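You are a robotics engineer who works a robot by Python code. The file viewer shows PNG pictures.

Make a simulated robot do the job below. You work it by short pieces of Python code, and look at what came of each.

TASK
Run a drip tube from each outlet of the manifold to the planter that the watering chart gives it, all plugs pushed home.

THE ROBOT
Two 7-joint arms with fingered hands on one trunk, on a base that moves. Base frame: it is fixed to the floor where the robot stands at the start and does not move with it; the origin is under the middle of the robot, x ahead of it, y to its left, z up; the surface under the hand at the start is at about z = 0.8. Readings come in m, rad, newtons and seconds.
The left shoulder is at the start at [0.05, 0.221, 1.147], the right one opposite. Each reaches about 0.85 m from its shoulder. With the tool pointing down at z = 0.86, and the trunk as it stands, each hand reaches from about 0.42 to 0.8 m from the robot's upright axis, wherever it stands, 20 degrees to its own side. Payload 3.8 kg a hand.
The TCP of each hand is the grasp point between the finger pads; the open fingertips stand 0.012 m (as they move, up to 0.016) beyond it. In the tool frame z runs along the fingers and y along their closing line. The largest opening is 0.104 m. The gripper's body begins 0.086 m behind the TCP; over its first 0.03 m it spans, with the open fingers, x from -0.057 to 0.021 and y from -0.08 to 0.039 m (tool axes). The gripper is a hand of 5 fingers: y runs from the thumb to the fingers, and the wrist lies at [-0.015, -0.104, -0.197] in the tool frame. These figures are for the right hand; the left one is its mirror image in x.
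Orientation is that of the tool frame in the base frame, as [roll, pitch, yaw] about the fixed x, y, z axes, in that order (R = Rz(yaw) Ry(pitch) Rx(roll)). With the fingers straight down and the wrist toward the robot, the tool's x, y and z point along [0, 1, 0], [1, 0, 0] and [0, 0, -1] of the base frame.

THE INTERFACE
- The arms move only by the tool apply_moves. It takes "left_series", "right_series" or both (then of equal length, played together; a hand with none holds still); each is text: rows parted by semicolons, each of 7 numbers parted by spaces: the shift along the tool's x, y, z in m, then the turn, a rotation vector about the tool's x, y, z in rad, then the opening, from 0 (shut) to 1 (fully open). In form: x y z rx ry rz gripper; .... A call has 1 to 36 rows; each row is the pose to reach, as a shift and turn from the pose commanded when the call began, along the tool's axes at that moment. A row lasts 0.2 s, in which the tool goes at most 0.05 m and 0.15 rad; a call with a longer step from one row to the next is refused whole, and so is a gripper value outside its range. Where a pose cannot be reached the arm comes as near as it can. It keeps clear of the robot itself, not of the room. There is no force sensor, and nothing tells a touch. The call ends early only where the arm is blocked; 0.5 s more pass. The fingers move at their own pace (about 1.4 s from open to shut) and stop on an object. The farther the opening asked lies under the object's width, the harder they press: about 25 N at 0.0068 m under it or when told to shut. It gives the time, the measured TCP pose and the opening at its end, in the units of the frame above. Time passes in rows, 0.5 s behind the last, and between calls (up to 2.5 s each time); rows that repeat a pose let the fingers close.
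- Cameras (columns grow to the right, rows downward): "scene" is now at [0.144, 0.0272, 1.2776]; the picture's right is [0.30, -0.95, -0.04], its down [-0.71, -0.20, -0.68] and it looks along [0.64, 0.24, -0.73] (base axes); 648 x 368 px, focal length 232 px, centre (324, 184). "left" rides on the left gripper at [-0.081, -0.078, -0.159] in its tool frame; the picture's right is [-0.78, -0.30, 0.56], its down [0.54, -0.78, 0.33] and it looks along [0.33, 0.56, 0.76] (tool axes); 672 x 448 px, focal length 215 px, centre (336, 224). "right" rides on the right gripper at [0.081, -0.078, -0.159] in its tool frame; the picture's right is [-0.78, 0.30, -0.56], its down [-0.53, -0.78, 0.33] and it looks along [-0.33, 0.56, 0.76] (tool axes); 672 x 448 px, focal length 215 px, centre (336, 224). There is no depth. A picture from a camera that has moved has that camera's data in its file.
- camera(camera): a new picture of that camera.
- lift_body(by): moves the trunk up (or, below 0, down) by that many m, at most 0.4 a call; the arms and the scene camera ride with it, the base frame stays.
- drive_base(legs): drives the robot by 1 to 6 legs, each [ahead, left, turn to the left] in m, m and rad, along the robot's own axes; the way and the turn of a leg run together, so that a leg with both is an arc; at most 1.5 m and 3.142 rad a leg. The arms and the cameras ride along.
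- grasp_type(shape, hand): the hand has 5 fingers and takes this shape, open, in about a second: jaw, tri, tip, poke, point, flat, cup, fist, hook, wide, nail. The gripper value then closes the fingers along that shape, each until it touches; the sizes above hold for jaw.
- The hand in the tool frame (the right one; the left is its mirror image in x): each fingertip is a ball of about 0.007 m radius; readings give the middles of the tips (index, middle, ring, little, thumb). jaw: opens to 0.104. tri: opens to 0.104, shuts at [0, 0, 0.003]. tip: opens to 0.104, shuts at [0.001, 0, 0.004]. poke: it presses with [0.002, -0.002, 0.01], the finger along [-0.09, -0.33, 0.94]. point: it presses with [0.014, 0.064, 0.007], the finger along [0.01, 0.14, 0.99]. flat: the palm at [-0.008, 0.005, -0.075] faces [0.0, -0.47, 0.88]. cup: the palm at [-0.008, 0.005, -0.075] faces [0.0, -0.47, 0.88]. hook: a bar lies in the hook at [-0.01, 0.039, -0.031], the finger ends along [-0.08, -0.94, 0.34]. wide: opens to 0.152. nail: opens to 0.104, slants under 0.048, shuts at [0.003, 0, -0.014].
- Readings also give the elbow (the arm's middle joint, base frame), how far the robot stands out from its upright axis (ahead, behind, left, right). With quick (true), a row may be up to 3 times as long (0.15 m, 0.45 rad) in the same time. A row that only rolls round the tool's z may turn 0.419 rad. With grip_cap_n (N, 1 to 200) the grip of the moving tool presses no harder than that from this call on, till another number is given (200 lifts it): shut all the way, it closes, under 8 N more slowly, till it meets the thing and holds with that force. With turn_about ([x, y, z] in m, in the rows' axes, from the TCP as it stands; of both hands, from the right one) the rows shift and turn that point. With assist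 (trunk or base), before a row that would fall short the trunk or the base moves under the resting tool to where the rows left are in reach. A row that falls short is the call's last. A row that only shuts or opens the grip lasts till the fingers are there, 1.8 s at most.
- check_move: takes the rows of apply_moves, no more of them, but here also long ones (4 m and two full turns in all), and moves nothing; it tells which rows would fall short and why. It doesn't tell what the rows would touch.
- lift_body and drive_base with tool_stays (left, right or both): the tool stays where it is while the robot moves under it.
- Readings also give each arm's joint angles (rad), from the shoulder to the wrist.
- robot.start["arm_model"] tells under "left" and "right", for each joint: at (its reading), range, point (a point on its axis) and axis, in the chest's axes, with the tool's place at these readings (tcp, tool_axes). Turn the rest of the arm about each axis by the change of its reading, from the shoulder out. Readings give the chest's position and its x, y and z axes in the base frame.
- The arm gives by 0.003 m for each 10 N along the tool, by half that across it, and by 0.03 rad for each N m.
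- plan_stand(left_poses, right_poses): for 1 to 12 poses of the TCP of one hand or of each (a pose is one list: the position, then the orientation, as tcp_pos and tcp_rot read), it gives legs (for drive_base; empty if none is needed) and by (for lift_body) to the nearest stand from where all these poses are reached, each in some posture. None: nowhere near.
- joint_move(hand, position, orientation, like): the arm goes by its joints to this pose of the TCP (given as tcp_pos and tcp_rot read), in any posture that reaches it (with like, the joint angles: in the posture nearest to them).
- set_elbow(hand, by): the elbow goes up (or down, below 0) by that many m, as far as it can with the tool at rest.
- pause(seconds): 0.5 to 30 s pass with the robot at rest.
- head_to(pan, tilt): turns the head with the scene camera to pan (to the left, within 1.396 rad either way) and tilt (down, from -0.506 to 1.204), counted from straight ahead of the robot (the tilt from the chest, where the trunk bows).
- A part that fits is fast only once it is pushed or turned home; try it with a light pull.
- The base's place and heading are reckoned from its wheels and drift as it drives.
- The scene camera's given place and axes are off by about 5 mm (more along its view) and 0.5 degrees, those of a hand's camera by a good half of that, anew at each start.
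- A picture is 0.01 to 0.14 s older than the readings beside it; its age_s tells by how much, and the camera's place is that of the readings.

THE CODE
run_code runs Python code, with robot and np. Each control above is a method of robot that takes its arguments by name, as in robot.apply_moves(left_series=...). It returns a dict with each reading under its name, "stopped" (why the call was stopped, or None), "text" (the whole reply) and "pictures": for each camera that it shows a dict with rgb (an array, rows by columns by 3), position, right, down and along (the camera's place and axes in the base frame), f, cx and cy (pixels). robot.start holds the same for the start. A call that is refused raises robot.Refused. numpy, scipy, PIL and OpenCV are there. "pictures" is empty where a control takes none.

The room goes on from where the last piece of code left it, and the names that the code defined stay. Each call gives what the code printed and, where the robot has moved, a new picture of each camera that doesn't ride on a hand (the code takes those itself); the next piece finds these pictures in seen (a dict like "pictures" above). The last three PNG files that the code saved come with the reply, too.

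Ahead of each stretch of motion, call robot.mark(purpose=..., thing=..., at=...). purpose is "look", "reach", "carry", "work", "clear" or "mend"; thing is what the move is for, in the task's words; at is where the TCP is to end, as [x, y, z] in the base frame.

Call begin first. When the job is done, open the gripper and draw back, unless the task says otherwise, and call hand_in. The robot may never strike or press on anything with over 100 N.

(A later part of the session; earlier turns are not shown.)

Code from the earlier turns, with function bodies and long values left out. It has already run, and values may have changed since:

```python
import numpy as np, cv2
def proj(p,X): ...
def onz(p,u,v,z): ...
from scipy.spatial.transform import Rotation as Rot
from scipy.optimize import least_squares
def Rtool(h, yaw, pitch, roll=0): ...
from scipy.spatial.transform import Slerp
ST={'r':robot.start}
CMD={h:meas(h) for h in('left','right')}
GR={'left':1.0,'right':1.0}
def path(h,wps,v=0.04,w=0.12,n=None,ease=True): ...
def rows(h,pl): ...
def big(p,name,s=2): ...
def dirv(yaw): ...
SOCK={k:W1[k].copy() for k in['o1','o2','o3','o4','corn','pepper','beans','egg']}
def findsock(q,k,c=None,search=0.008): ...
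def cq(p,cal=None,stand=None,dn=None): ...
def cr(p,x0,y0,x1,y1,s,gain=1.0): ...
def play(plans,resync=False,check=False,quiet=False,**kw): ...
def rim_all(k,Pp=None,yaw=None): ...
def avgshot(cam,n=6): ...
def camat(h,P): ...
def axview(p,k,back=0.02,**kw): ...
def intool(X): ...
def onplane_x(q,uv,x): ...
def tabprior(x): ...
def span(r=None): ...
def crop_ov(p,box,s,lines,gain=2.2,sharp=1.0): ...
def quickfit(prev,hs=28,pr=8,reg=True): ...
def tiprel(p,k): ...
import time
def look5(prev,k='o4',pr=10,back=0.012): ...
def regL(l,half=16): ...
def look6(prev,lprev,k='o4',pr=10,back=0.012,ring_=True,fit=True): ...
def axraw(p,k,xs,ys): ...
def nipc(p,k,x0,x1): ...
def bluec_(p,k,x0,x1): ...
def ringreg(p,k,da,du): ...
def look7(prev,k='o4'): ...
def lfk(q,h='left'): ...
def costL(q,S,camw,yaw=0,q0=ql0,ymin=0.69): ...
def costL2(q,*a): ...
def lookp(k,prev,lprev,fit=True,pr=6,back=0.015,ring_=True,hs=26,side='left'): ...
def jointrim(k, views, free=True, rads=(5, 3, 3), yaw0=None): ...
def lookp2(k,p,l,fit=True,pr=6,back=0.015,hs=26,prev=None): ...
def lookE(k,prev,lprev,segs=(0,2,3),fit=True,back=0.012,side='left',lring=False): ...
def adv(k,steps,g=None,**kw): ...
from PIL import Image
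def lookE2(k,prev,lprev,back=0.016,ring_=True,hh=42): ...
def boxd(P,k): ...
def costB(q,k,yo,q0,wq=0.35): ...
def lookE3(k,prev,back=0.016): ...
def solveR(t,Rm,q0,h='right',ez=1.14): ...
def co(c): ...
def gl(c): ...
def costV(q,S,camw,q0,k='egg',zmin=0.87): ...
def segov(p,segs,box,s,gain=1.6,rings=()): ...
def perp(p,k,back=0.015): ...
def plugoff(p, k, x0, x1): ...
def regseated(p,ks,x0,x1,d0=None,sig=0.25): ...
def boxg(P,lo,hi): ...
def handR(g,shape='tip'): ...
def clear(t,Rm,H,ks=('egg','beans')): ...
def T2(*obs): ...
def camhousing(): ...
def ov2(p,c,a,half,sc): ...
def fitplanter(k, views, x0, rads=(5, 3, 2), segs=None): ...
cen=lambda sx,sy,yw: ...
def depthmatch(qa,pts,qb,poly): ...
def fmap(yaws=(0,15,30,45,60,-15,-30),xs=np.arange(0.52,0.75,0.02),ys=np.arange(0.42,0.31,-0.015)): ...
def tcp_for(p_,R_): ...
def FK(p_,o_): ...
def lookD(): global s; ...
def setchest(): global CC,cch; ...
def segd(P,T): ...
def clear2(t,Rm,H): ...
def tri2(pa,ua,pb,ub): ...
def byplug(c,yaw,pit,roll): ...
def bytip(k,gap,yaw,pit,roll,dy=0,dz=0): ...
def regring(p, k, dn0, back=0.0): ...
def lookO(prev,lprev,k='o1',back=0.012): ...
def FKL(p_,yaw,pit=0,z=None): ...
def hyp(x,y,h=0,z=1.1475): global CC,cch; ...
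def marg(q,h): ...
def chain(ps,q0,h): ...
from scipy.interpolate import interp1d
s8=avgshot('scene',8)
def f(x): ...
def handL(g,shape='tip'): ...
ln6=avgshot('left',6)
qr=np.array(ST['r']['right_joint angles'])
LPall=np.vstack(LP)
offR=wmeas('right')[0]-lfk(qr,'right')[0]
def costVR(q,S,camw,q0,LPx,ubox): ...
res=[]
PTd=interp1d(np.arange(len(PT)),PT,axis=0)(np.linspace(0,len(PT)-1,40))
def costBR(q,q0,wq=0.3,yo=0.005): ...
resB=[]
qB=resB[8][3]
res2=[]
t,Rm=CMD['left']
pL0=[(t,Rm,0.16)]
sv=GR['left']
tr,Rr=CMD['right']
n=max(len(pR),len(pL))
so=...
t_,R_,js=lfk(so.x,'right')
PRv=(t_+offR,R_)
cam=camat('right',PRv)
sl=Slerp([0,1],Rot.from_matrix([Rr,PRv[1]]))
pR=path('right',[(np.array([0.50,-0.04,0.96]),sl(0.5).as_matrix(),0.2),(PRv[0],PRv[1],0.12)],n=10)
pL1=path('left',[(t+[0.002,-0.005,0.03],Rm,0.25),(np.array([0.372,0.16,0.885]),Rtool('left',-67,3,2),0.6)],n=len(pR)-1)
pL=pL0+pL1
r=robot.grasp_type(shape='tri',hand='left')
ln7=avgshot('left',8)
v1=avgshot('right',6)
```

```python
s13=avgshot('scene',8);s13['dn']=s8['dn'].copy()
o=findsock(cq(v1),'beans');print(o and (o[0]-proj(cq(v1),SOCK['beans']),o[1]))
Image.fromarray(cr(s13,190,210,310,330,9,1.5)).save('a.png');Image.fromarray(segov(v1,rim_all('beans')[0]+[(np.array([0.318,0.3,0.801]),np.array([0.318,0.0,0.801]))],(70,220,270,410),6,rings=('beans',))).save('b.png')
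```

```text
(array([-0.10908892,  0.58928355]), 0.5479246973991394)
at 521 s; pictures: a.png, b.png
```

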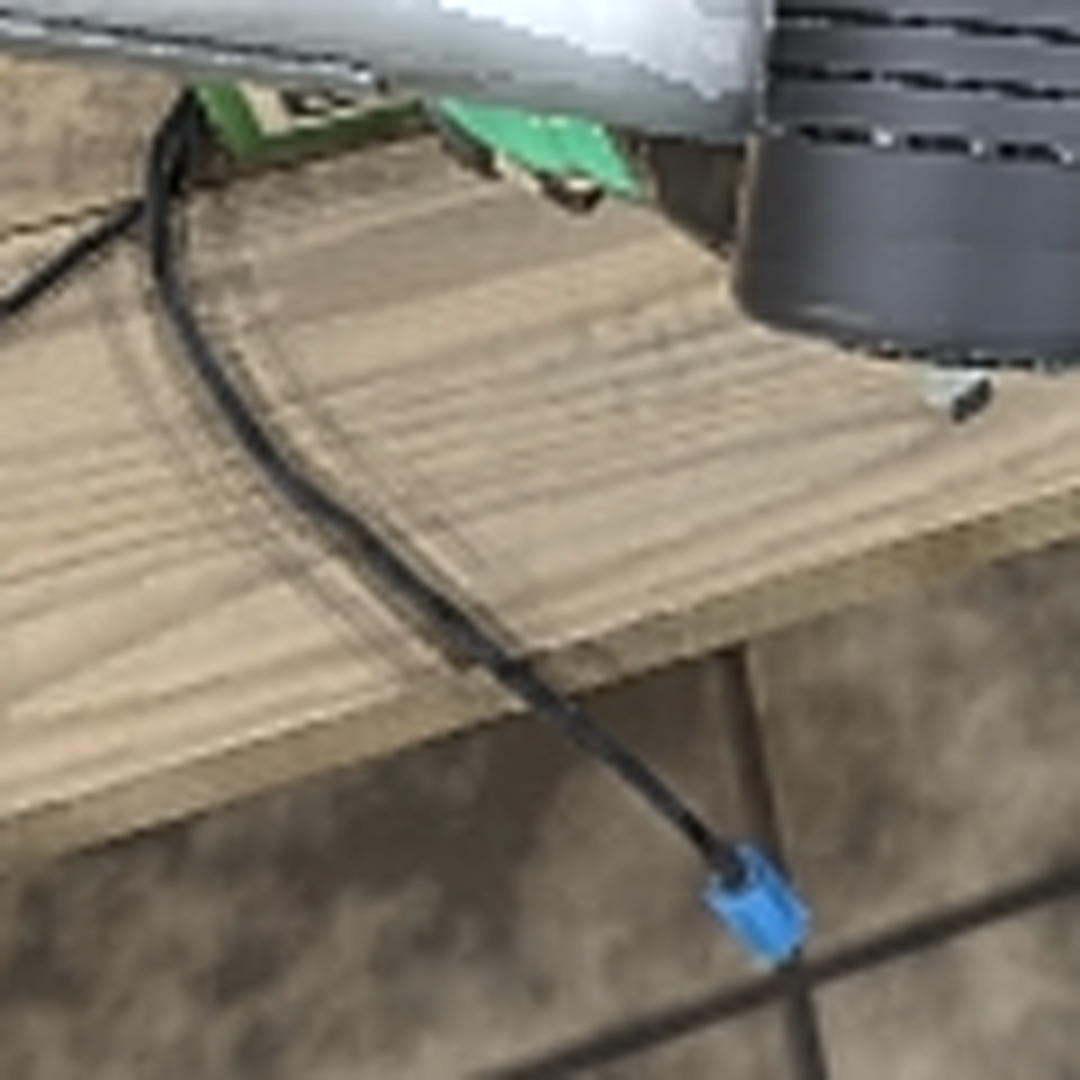

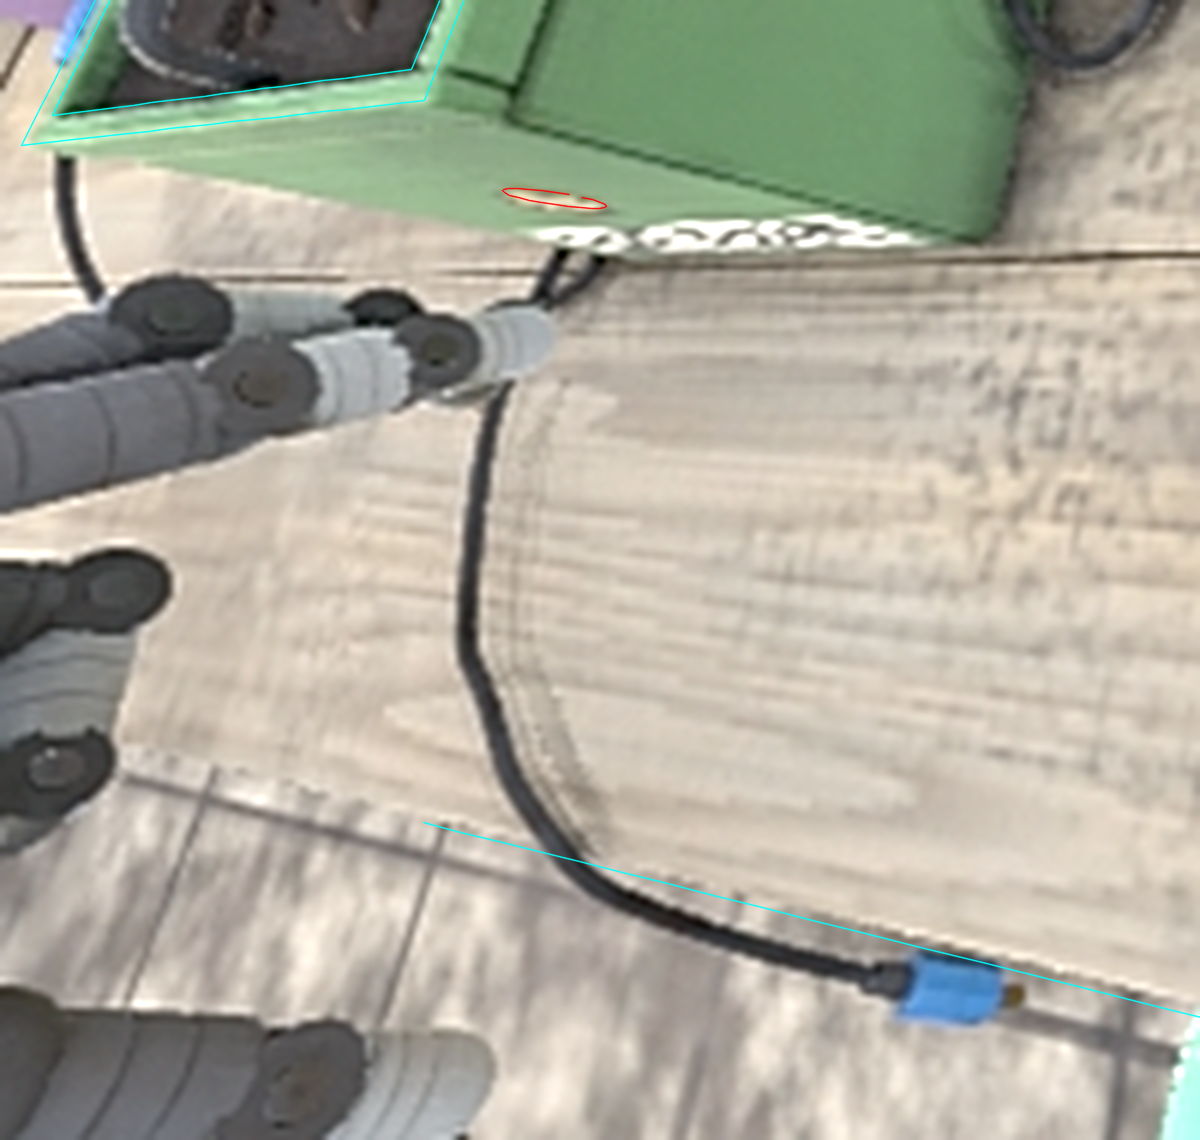

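```python
A=np.array([(160,260),(200,360),(255,445),(310,500),(370,550),(440,610),(500,662),(570,720),(650,790),(728,865),(760,903),(795,965)])/9+[190,210]
Bp=np.array([(540,300),(495,410),(478,510),(465,640),(490,725),(530,810),(580,870),(640,907),(740,945),(885,980),(950,990),(1022,995)])/6+[70,220]
Bd=interp1d(np.arange(len(Bp)),Bp,axis=0)(np.linspace(0,len(Bp)-1,400));TD=[]
for u in A:
    rs=[tri2(s13,u,v1,b) for b in Bd];i=int(np.argmin([r[1] for r in rs]));TD.append(rs[i][0]);print(rs[i])
TD=np.array(TD);print(np.cumsum(np.linalg.norm(np.diff(TD,axis=0),axis=1)).round(3))
print(tri2(s13,A[-2],v1,Bp[-2]),tri2(s13,A[-3],v1,Bp[-3]),tri2(s13,A[-2],ln7,np.array([748,733])/2))
```

```text
(array([0.431, 0.3  , 0.816]), 0.0003)
(array([0.4  , 0.291, 0.819]), 0.0002)
(array([0.376, 0.28 , 0.82 ]), 0.0002)
(array([0.36, 0.27, 0.82]), 0.0002)
(array([0.346, 0.259, 0.817]), 0.0001)
(array([0.331, 0.248, 0.811]), 0.0002)
(array([0.32 , 0.238, 0.803]), 0.0002)
(array([0.308, 0.227, 0.79 ]), 0.0001)
(array([0.297, 0.215, 0.767]), 0.0)
(array([0.285, 0.203, 0.737]), 0.0003)
(array([0.28 , 0.199, 0.721]), 0.0001)
(array([0.271, 0.195, 0.693]), 0.0007)
[0.032 0.059 0.078 0.096 0.115 0.132 0.153 0.181 0.216 0.233 0.263]
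(array([0.279, 0.198, 0.718]), 0.0022) (array([0.285, 0.203, 0.736]), 0.0014) (array([0.279, 0.198, 0.718]), 0.0029)
at 521 s; pictures: none, as the robot has not moved
```

```python
def TL(p_,yaw,pit=3,ro=2): return (np.array(p_,float),Rtool('left',yaw,pit,ro))
c0=TL((0.362,0.271,0.8125),-136)
pL=path('left',[TL((0.366,0.245,0.878),-120)+(0.4,),TL((0.362,0.271,0.845),-136)+(0.28,),c0+(0.16,)],v=0.03)
tr,Rr=CMD['right'];pR=path('right',[(tr+[0,-0.11,0.03],Rr)],n=len(pL))
print(len(pL),[clear(p_,R_,handL(g_,'tri'),ks=('beans',))['beans'][0] for p_,R_,g_ in pL])
WP=[TL((0.353,0.245,0.872),-134),TL((0.35,0.18,0.915),-122),TL((0.365,0.12,0.915),-108),TL((0.39,0.078,0.885),-98),TL((0.395,0.052,0.8125),-95)]
sv=CMD['left'];gv=GR['left'];CMD['left']=c0;GR['left']=0.02
pL2=path('left',WP,v=0.022);CMD['left']=sv;GR['left']=gv
print(len(pL2),[clear(p_,R_,handL(g_,'tri'),ks=('beans',))['beans'][0] for p_,R_,g_ in pL2])
pL3=[TL((0.39,0.02,0.8125),-92)+(0.2,),TL((0.385,-0.01,0.8125),-90)+(0.2,)]
full=pL+pL2+pL3
print(len(full),robot.check_move(left_series=rows('left',full),right_series=rows('right',pR+[pR[-1]]*(len(full)-len(pR))))['text'][:400])
HRn=pR[-1][0]+handR(0.12,'tri')[:,:3]@Rr.T
print([round(float((np.linalg.norm((p_+handL(0.2,'tri')[:,:3]@R_.T)[:,None]-HRn[None],axis=2)-handL(0.2,'tri')[:,3][:,None]-handR(0.12,'tri')[:,3][None]).min()),3) for p_,R_,g_ in pL2[-4:]+pL3])
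```

```text
14 [20, 22, 24, 27, 31, 34, 37, 42, 46, 45, 40, 38, 38, 38]
18 [39, 42, 45, 51, 59, 70, 78, 78, 74, 68, 66, 63, 50, 45, 43, 47, 49, 50]
34 every row is in reach
left fingertips at the last pose, as now bent (base frame): [[0.445, -0.016, 0.813], [0.445, 0.002, 0.811], [0.377, 0.021, 0.867], [0.376, 0.032, 0.873], [0.327, -0.007, 0.809]]
right fingertips at the last pose, as now bent (base frame): [[0.463, -0.138, 0.892], [0.457, -0.148, 0.878], [0.437, -0.203, 0.905], [0.433, -0.214, 0.9], [0.435, -0.141, 0.895]]
[0.179, 0.171, 0.168, 0.167, 0.137, 0.108]
at 521 s; pictures: scene
```

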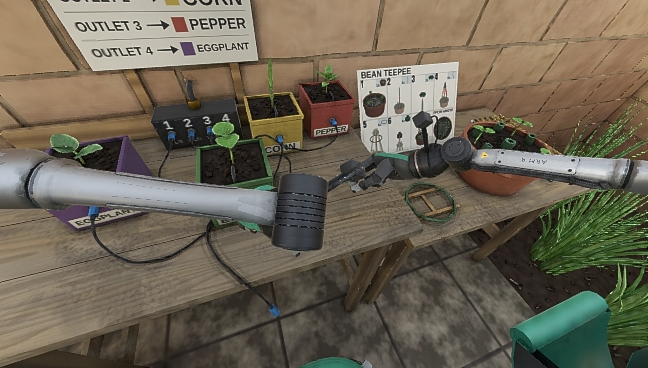

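```python
pR=path('right',[(tr+[0,-0.055,0.01],Rr)],n=len(pL))
robot.mark(purpose='mend',thing='last tube, which sprang back over the table edge',at=c0[0].tolist())
play({'left':pL+[c0+(0.025,)],'right':pR},grip_cap_n=8)
time.sleep(3)
ln8=avgshot('left',2);ln8=avgshot('left',6);ln8['dn']=np.zeros(6)
v2=avgshot('right',6);v2['dn']=np.zeros(6)
Image.fromarray(cr(ln8,280,210,500,330,6,2.0)).save('b.png');u=proj(cq(v2),c0[0]).astype(int);print(u);Image.fromarray(cr(v2,u[0]-60,u[1]-50,u[0]+100,u[1]+70,8,1.8)).save('a.png')
```

```text
left 15 rows; err mm [-2.2 -0.5 -0.5] deg [-0.18 -0.04 -0.09]
left t 525.3 stopped None pos [0.3621 0.2739 0.812 ] gap 0.0054 elbow [0.217, 0.6559, 1.1453] q [1.822, 0.981, -2.161, 2.299, -2.428, 0.609, -2.199]
   tips [[-0.0088, 0.007, 0.003], [0.009, 0.0044, 0.0033], [0.0243, -0.0072, -0.0582], [0.0357, -0.0093, -0.0649], [-0.0013, -0.0049, 0.001]] chest [-0.0078, 0.2096, 1.1468] base [-0.0152, 0.2108, -0.006]
right 15 rows; err mm [ 0.6  3.1 -1.6] deg [-0.01 -0.08 -0.21]
right t 525.3 stopped None pos [ 0.4487 -0.088   0.871 ] gap 0.0133 elbow [0.0629, -0.3073, 1.1302] q [1.843, 1.553, -2.098, 1.826, -0.791, 0.564, -2.854]
   tips [[0.0092, 0.012, 0.0053], [-0.0095, 0.013, 0.0038], [-0.025, -0.0069, -0.0555], [-0.0363, -0.0073, -0.0609], [-0.0005, -0.0139, 0.0008]] chest [-0.0078, 0.2096, 1.1468] base [-0.0152, 0.2108, -0.006]
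[140 325]
at 526 s; pictures: scene, b.png, a.png
```

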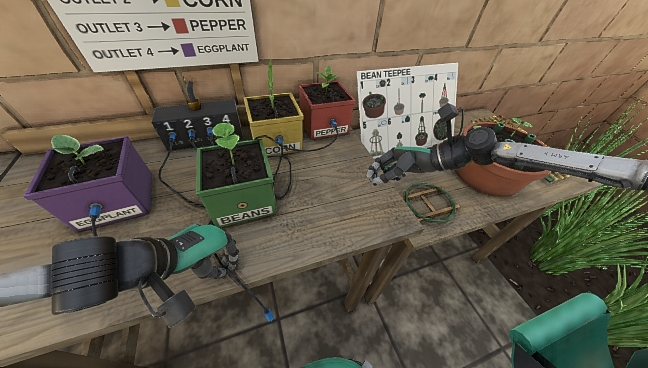

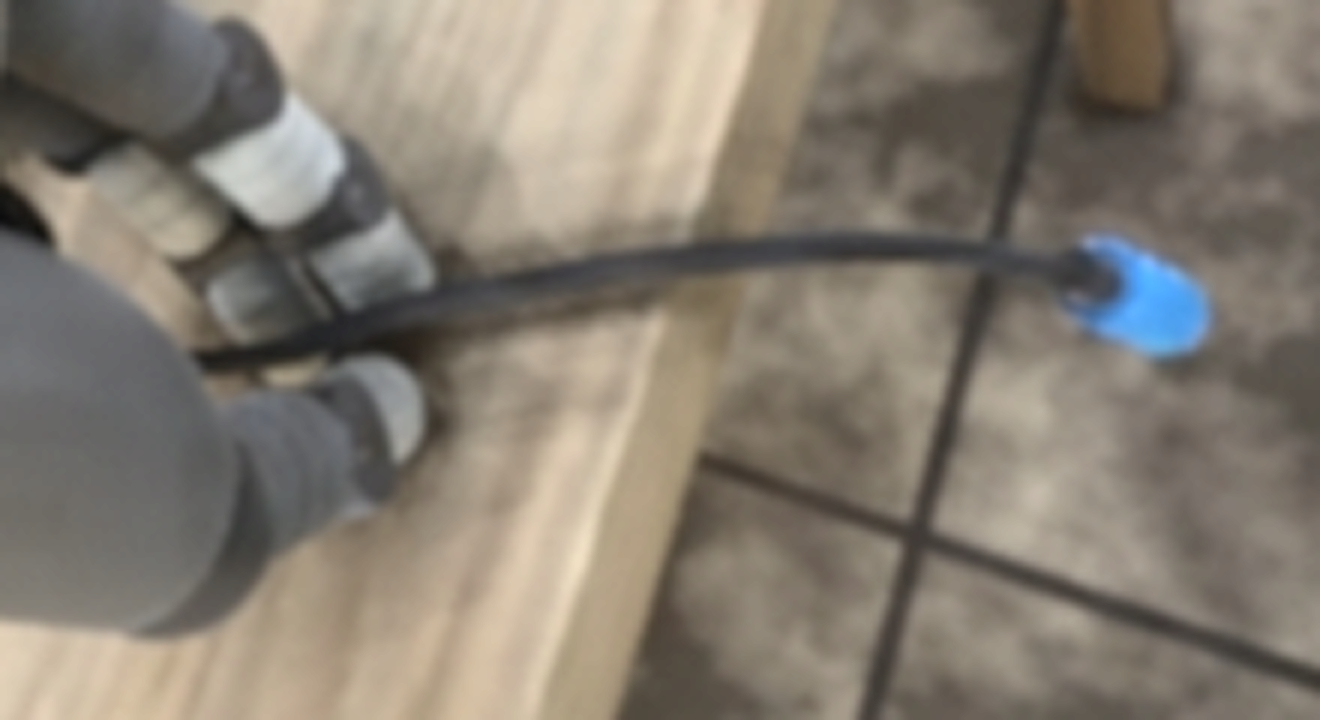

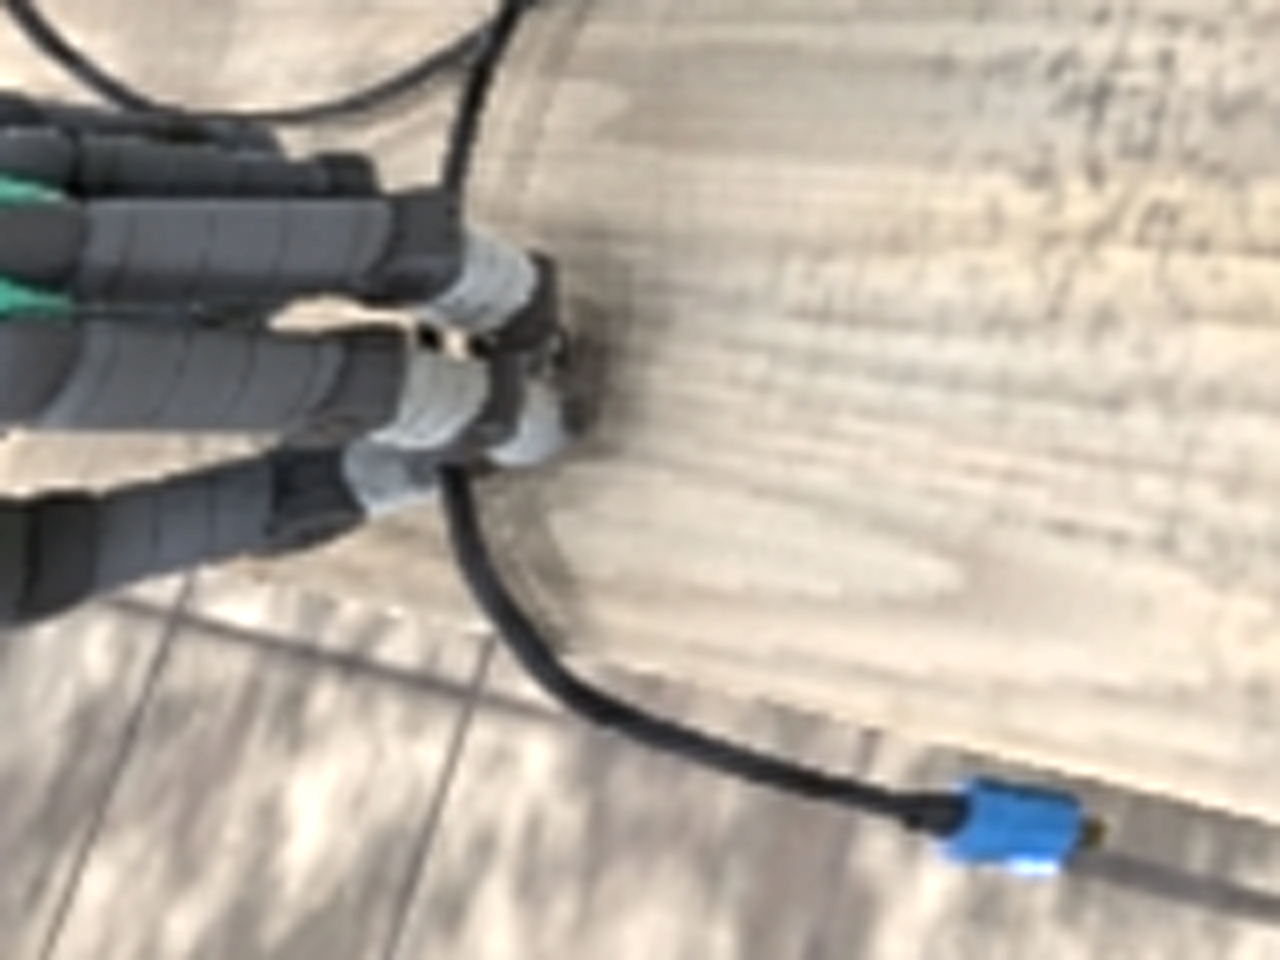

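```python
pL=path('left',WP[:4],v=0.022)
robot.mark(purpose='mend',thing='last tube, draw its plug back over the table',at=WP[4][0].tolist())
play({'left':pL},check=True)
time.sleep(3.5)
ln9=avgshot('left',2);ln9=avgshot('left',6);ln9['dn']=np.zeros(6);big(ln9,'b.png')
v3=avgshot('right',6);v3['dn']=np.zeros(6);big(v3,'a.png')
```

```text
left 14 rows; err mm [ 1.6 -0.3  1.6] deg [-0.12  0.21 -0.12]
left t 529.7 stopped None pos [0.3931 0.0809 0.8866] gap 0.0038 elbow [0.3276, 0.4381, 1.1654] q [1.833, 0.127, -1.829, 1.925, -2.244, 1.363, -1.314]
   tips [[-0.0092, 0.0088, 0.0043], [0.0096, 0.0085, 0.0038], [0.0251, -0.007, -0.0553], [0.0362, -0.0083, -0.0608], [-0.0003, -0.0102, 0.0032]] chest [-0.0076, 0.2086, 1.146] base [-0.0152, 0.2108, -0.006]
at 532 s; pictures: scene, b.png, a.png
```

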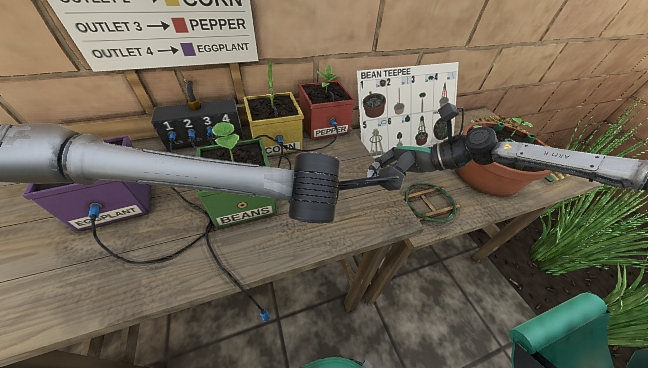

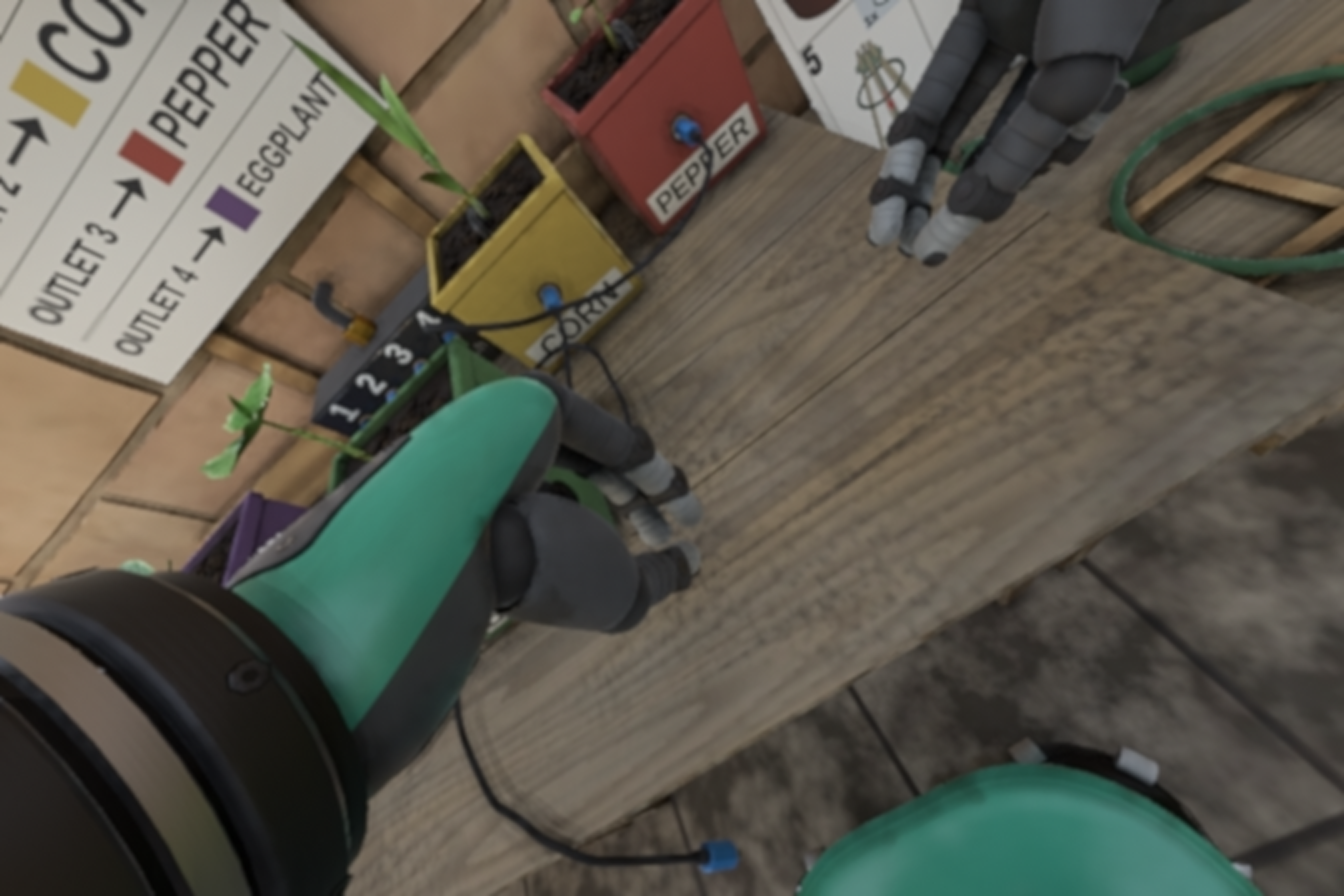

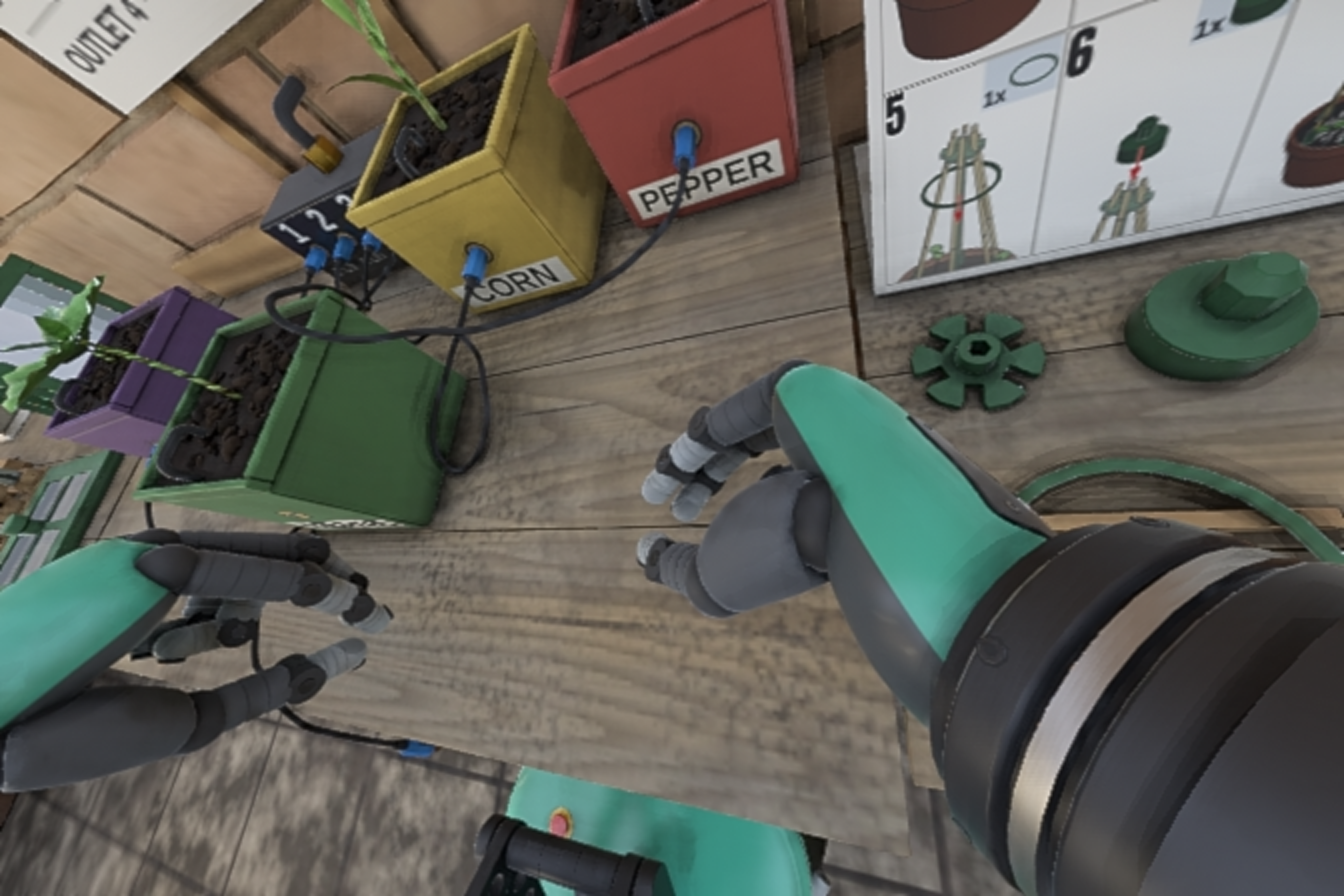

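```python
s14=avgshot('scene',8);s14['dn']=s8['dn'].copy()
Image.fromarray(cr(s14,185,210,305,330,9,1.5)).save('a.png');Image.fromarray(cr(ln9,200,330,400,448,6,1.8)).save('b.png')
```

```text
at 532 s; pictures: a.png, b.png
```

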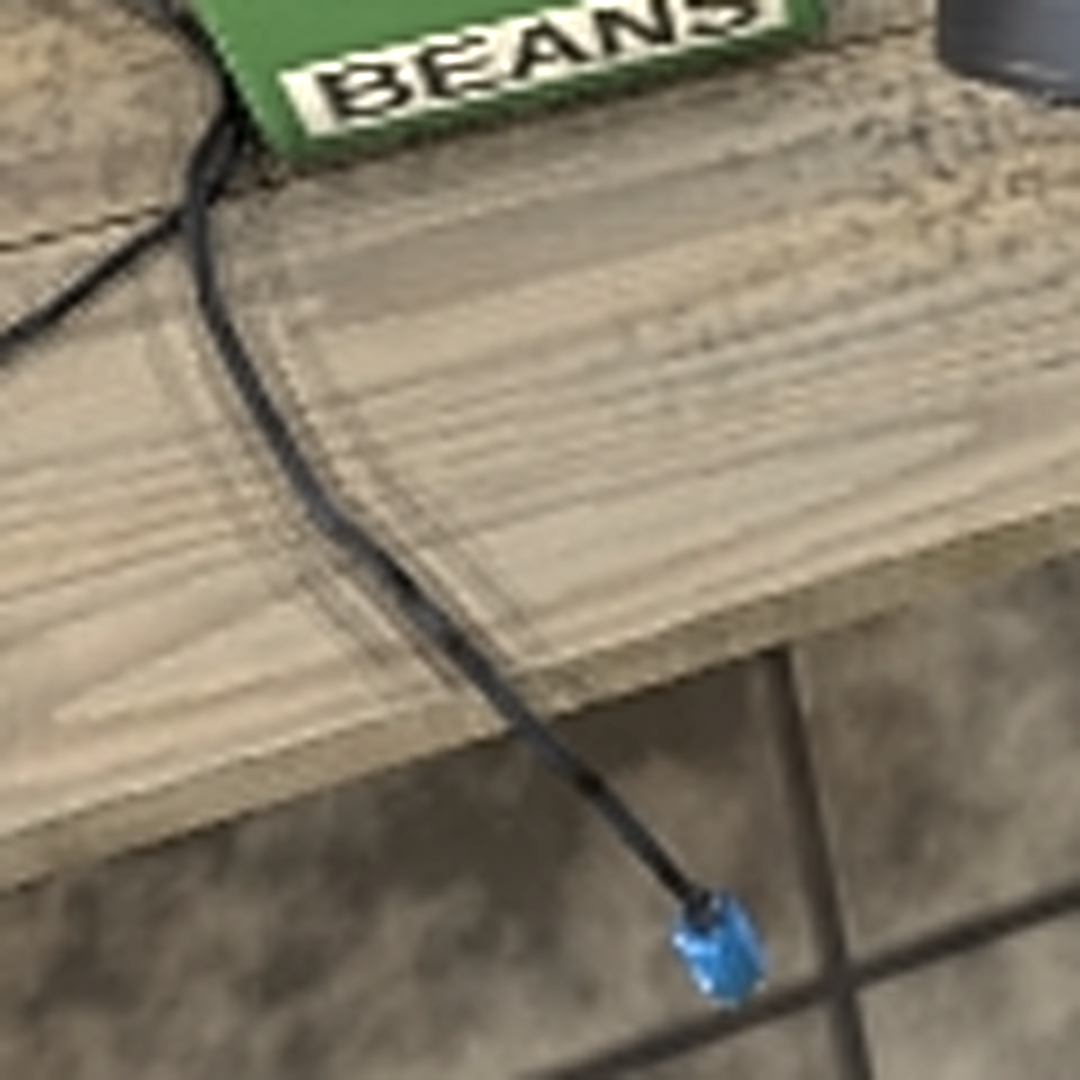

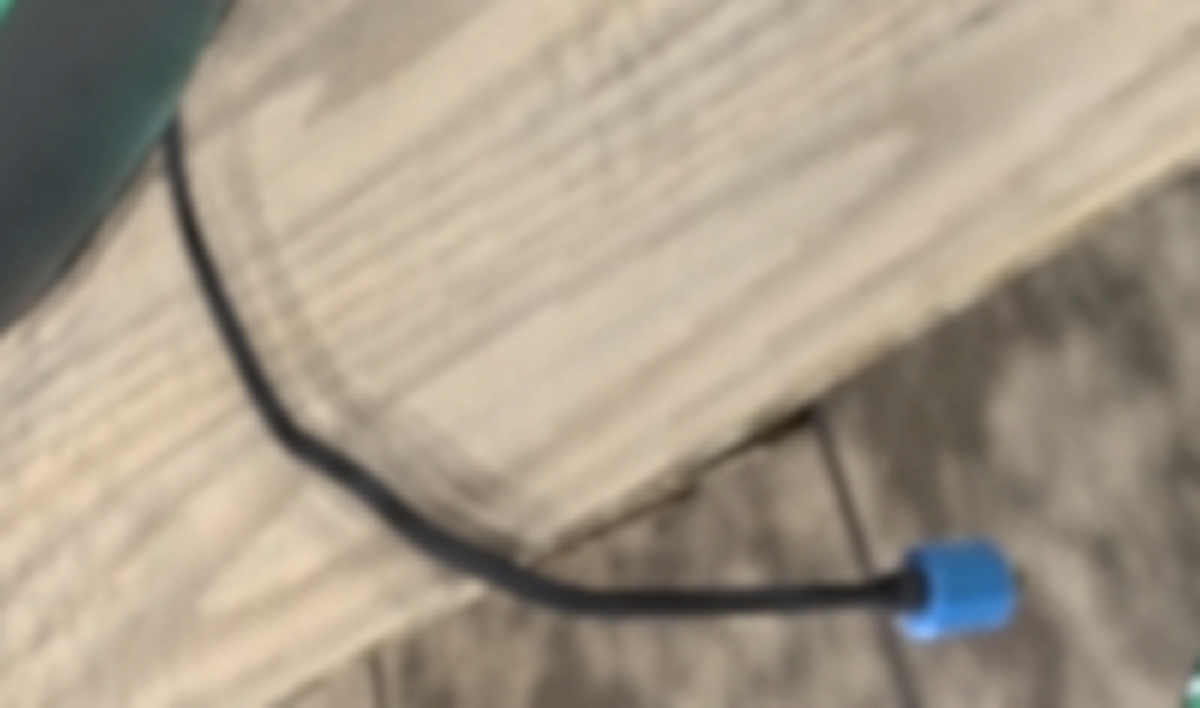

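```python
A=np.array([(205,290),(250,385),(300,480),(345,535),(400,585),(470,665),(590,785),(705,912),(722,952)])/9+[185,210]
Bp=np.array([(170,130),(200,260),(245,365),(290,440),(350,475),(420,535),(510,580),(600,603),(750,600),(900,592),(960,588),(1010,585)])/6+[200,330]
Bd=interp1d(np.arange(len(Bp)),Bp,axis=0)(np.linspace(0,len(Bp)-1,400));TD=[]
for u in A:
    rs=[tri2(s14,u,ln9,b) for b in Bd];i=int(np.argmin([r[1] for r in rs]));TD.append(rs[i][0]);print(rs[i])
TD=np.array(TD)
for u in A[1:5]:print(onz(cq(s14),*u,0.821).round(4))
```

```text
(array([0.416, 0.297, 0.828]), 0.0003)
(array([0.388, 0.287, 0.83 ]), 0.0001)
(array([0.364, 0.279, 0.827]), 0.0002)
(array([0.351, 0.271, 0.825]), 0.0001)
(array([0.339, 0.263, 0.819]), 0.0002)
(array([0.323, 0.252, 0.807]), 0.0002)
(array([0.303, 0.236, 0.775]), 0.0)
(array([0.285, 0.221, 0.721]), 0.0001)
(array([0.281, 0.22 , 0.703]), 0.0)
[0.3934 0.2897 0.821 ]
[0.3676 0.2804 0.821 ]
[0.3524 0.2721 0.821 ]
[0.338  0.2621 0.821 ]
at 532 s; pictures: none, as the robot has not moved
```

```python
c0=TL((0.359,0.275,0.8125),-137)
pL=path('left',[TL((0.372,0.20,0.882),-116)+(0.25,),TL((0.359,0.272,0.852),-137)+(0.28,),c0+(0.16,)],v=0.035,w=0.13)+[c0+(0.0,)]
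sv=CMD['left'];gv=GR['left'];CMD['left']=c0;GR['left']=0.0
pL2=path('left',[TL((0.353,0.25,0.872),-134),TL((0.35,0.19,0.912),-123)],v=0.022);CMD['left']=sv;GR['left']=gv
print(len(pL),len(pL2),min(clear(p_,R_,handL(g_,'tri'),ks=('beans',))['beans'][0] for p_,R_,g_ in pL+pL2))
robot.mark(purpose='mend',thing='last tube, which slipped out of the cage',at=pL2[-1][0].tolist())
play({'left':pL+pL2},check=True,grip_cap_n=10)
time.sleep(3.5)
ln10=avgshot('left',2);ln10=avgshot('left',6);ln10['dn']=np.zeros(6);big(ln10,'b.png')
v4=avgshot('right',6);v4['dn']=np.zeros(6);Image.fromarray(cr(v4,20,210,280,430,5,1.6)).save('a.png')
```

```text
11 9 40
left 20 rows; err mm [5.7 4.7 0.3] deg [0.09 0.31 0.29]
left t 537.8 stopped None pos [0.3577 0.1981 0.9123] gap 0.0001 elbow [0.2687, 0.6006, 1.1817] q [1.923, 0.712, -1.88, 2.368, -2.246, 1.033, -1.803]
   tips [[-0.0078, -0.0011, 0.0034], [0.0106, -0.0011, 0.003], [0.025, -0.004, -0.0664], [0.0371, -0.0056, -0.0706], [0.0023, -0.0048, 0.0014]] chest [-0.0058, 0.2097, 1.1467] base [-0.0149, 0.2111, -0.004]
at 539 s; pictures: scene, b.png, a.png
```

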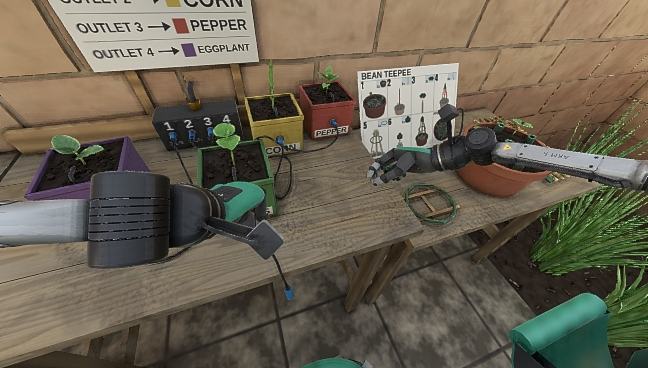

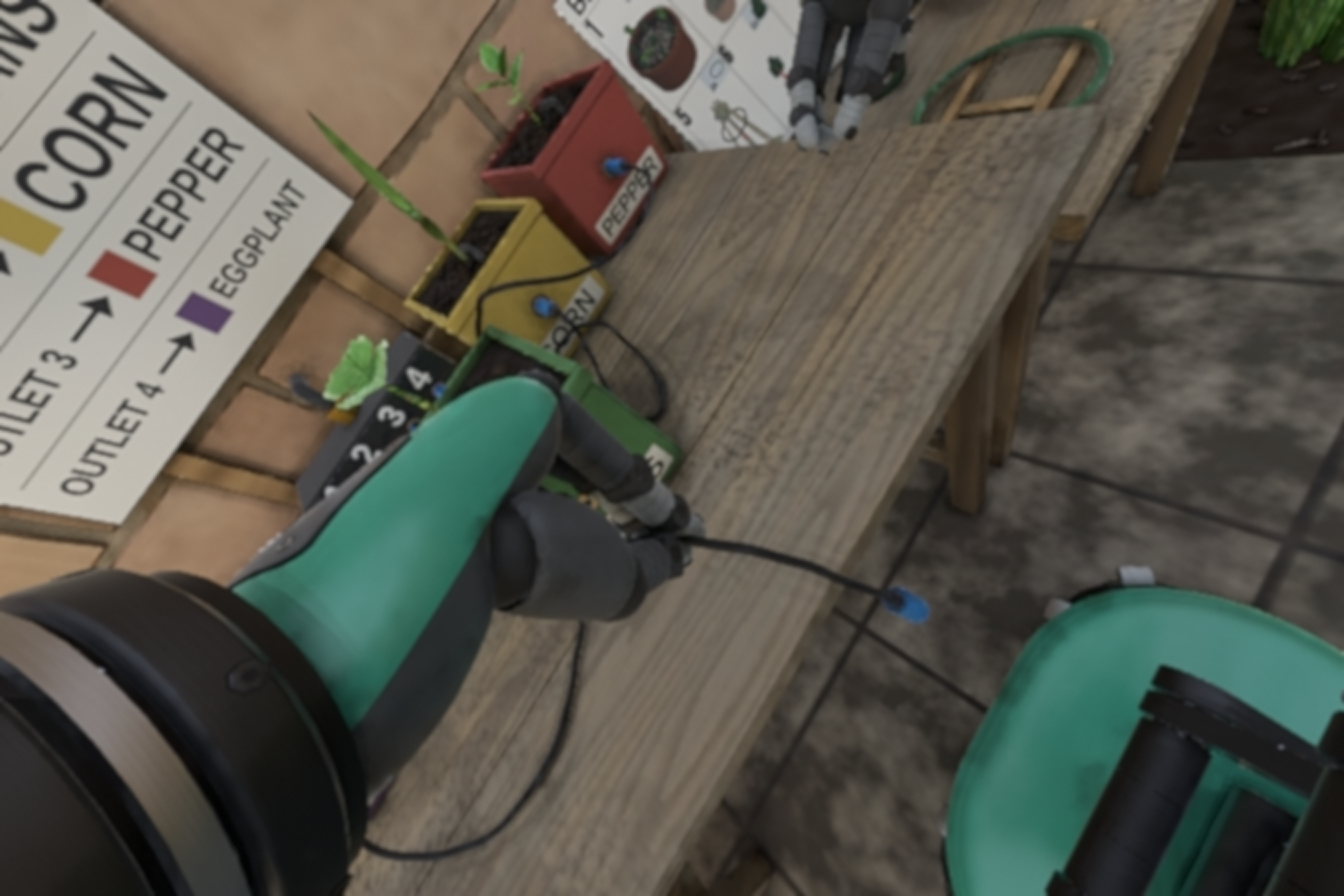

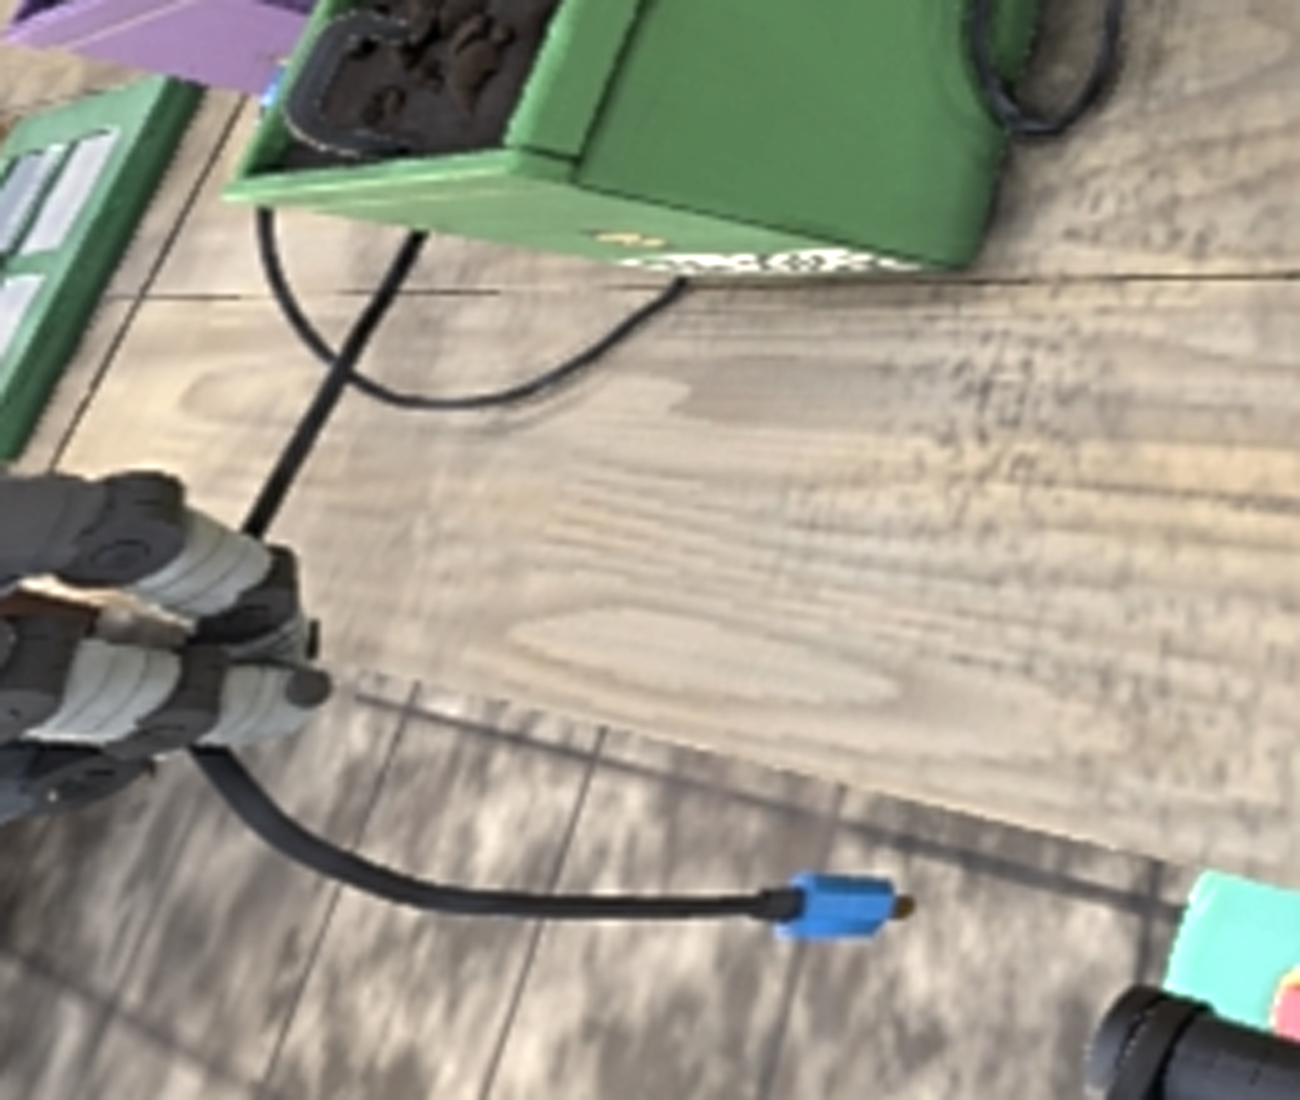

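```python
s15=avgshot('scene',8);s15['dn']=s8['dn'].copy()
Image.fromarray(np.hstack([segov(p_,rim_all('beans')[0]+rim_all('corn')[0]+[(SOCK[k_],SOCK[k_]-dirv(0)*0.026) for k_ in('o1','o2','o3','o4')],(150,95,310,235),5,rings=('beans',)) for p_ in(s8,s15)])).save('a.png')
Image.fromarray(np.vstack([segov(p_,rim_all('beans')[0]+rim_all('corn')[0]+[(SOCK[k_],SOCK[k_]-dirv(0)*0.026) for k_ in('o1','o2','o3','o4')],(50,90,300,280),4,rings=('beans',)) for p_ in(v3,v4)])).save('b.png')
print(tri2(s15,(289,294),v4,np.array([838,907])/5+[20,210]))
```

```text
(array([0.285, 0.165, 0.782]), 0.0001)
at 539 s; pictures: a.png, b.png
```

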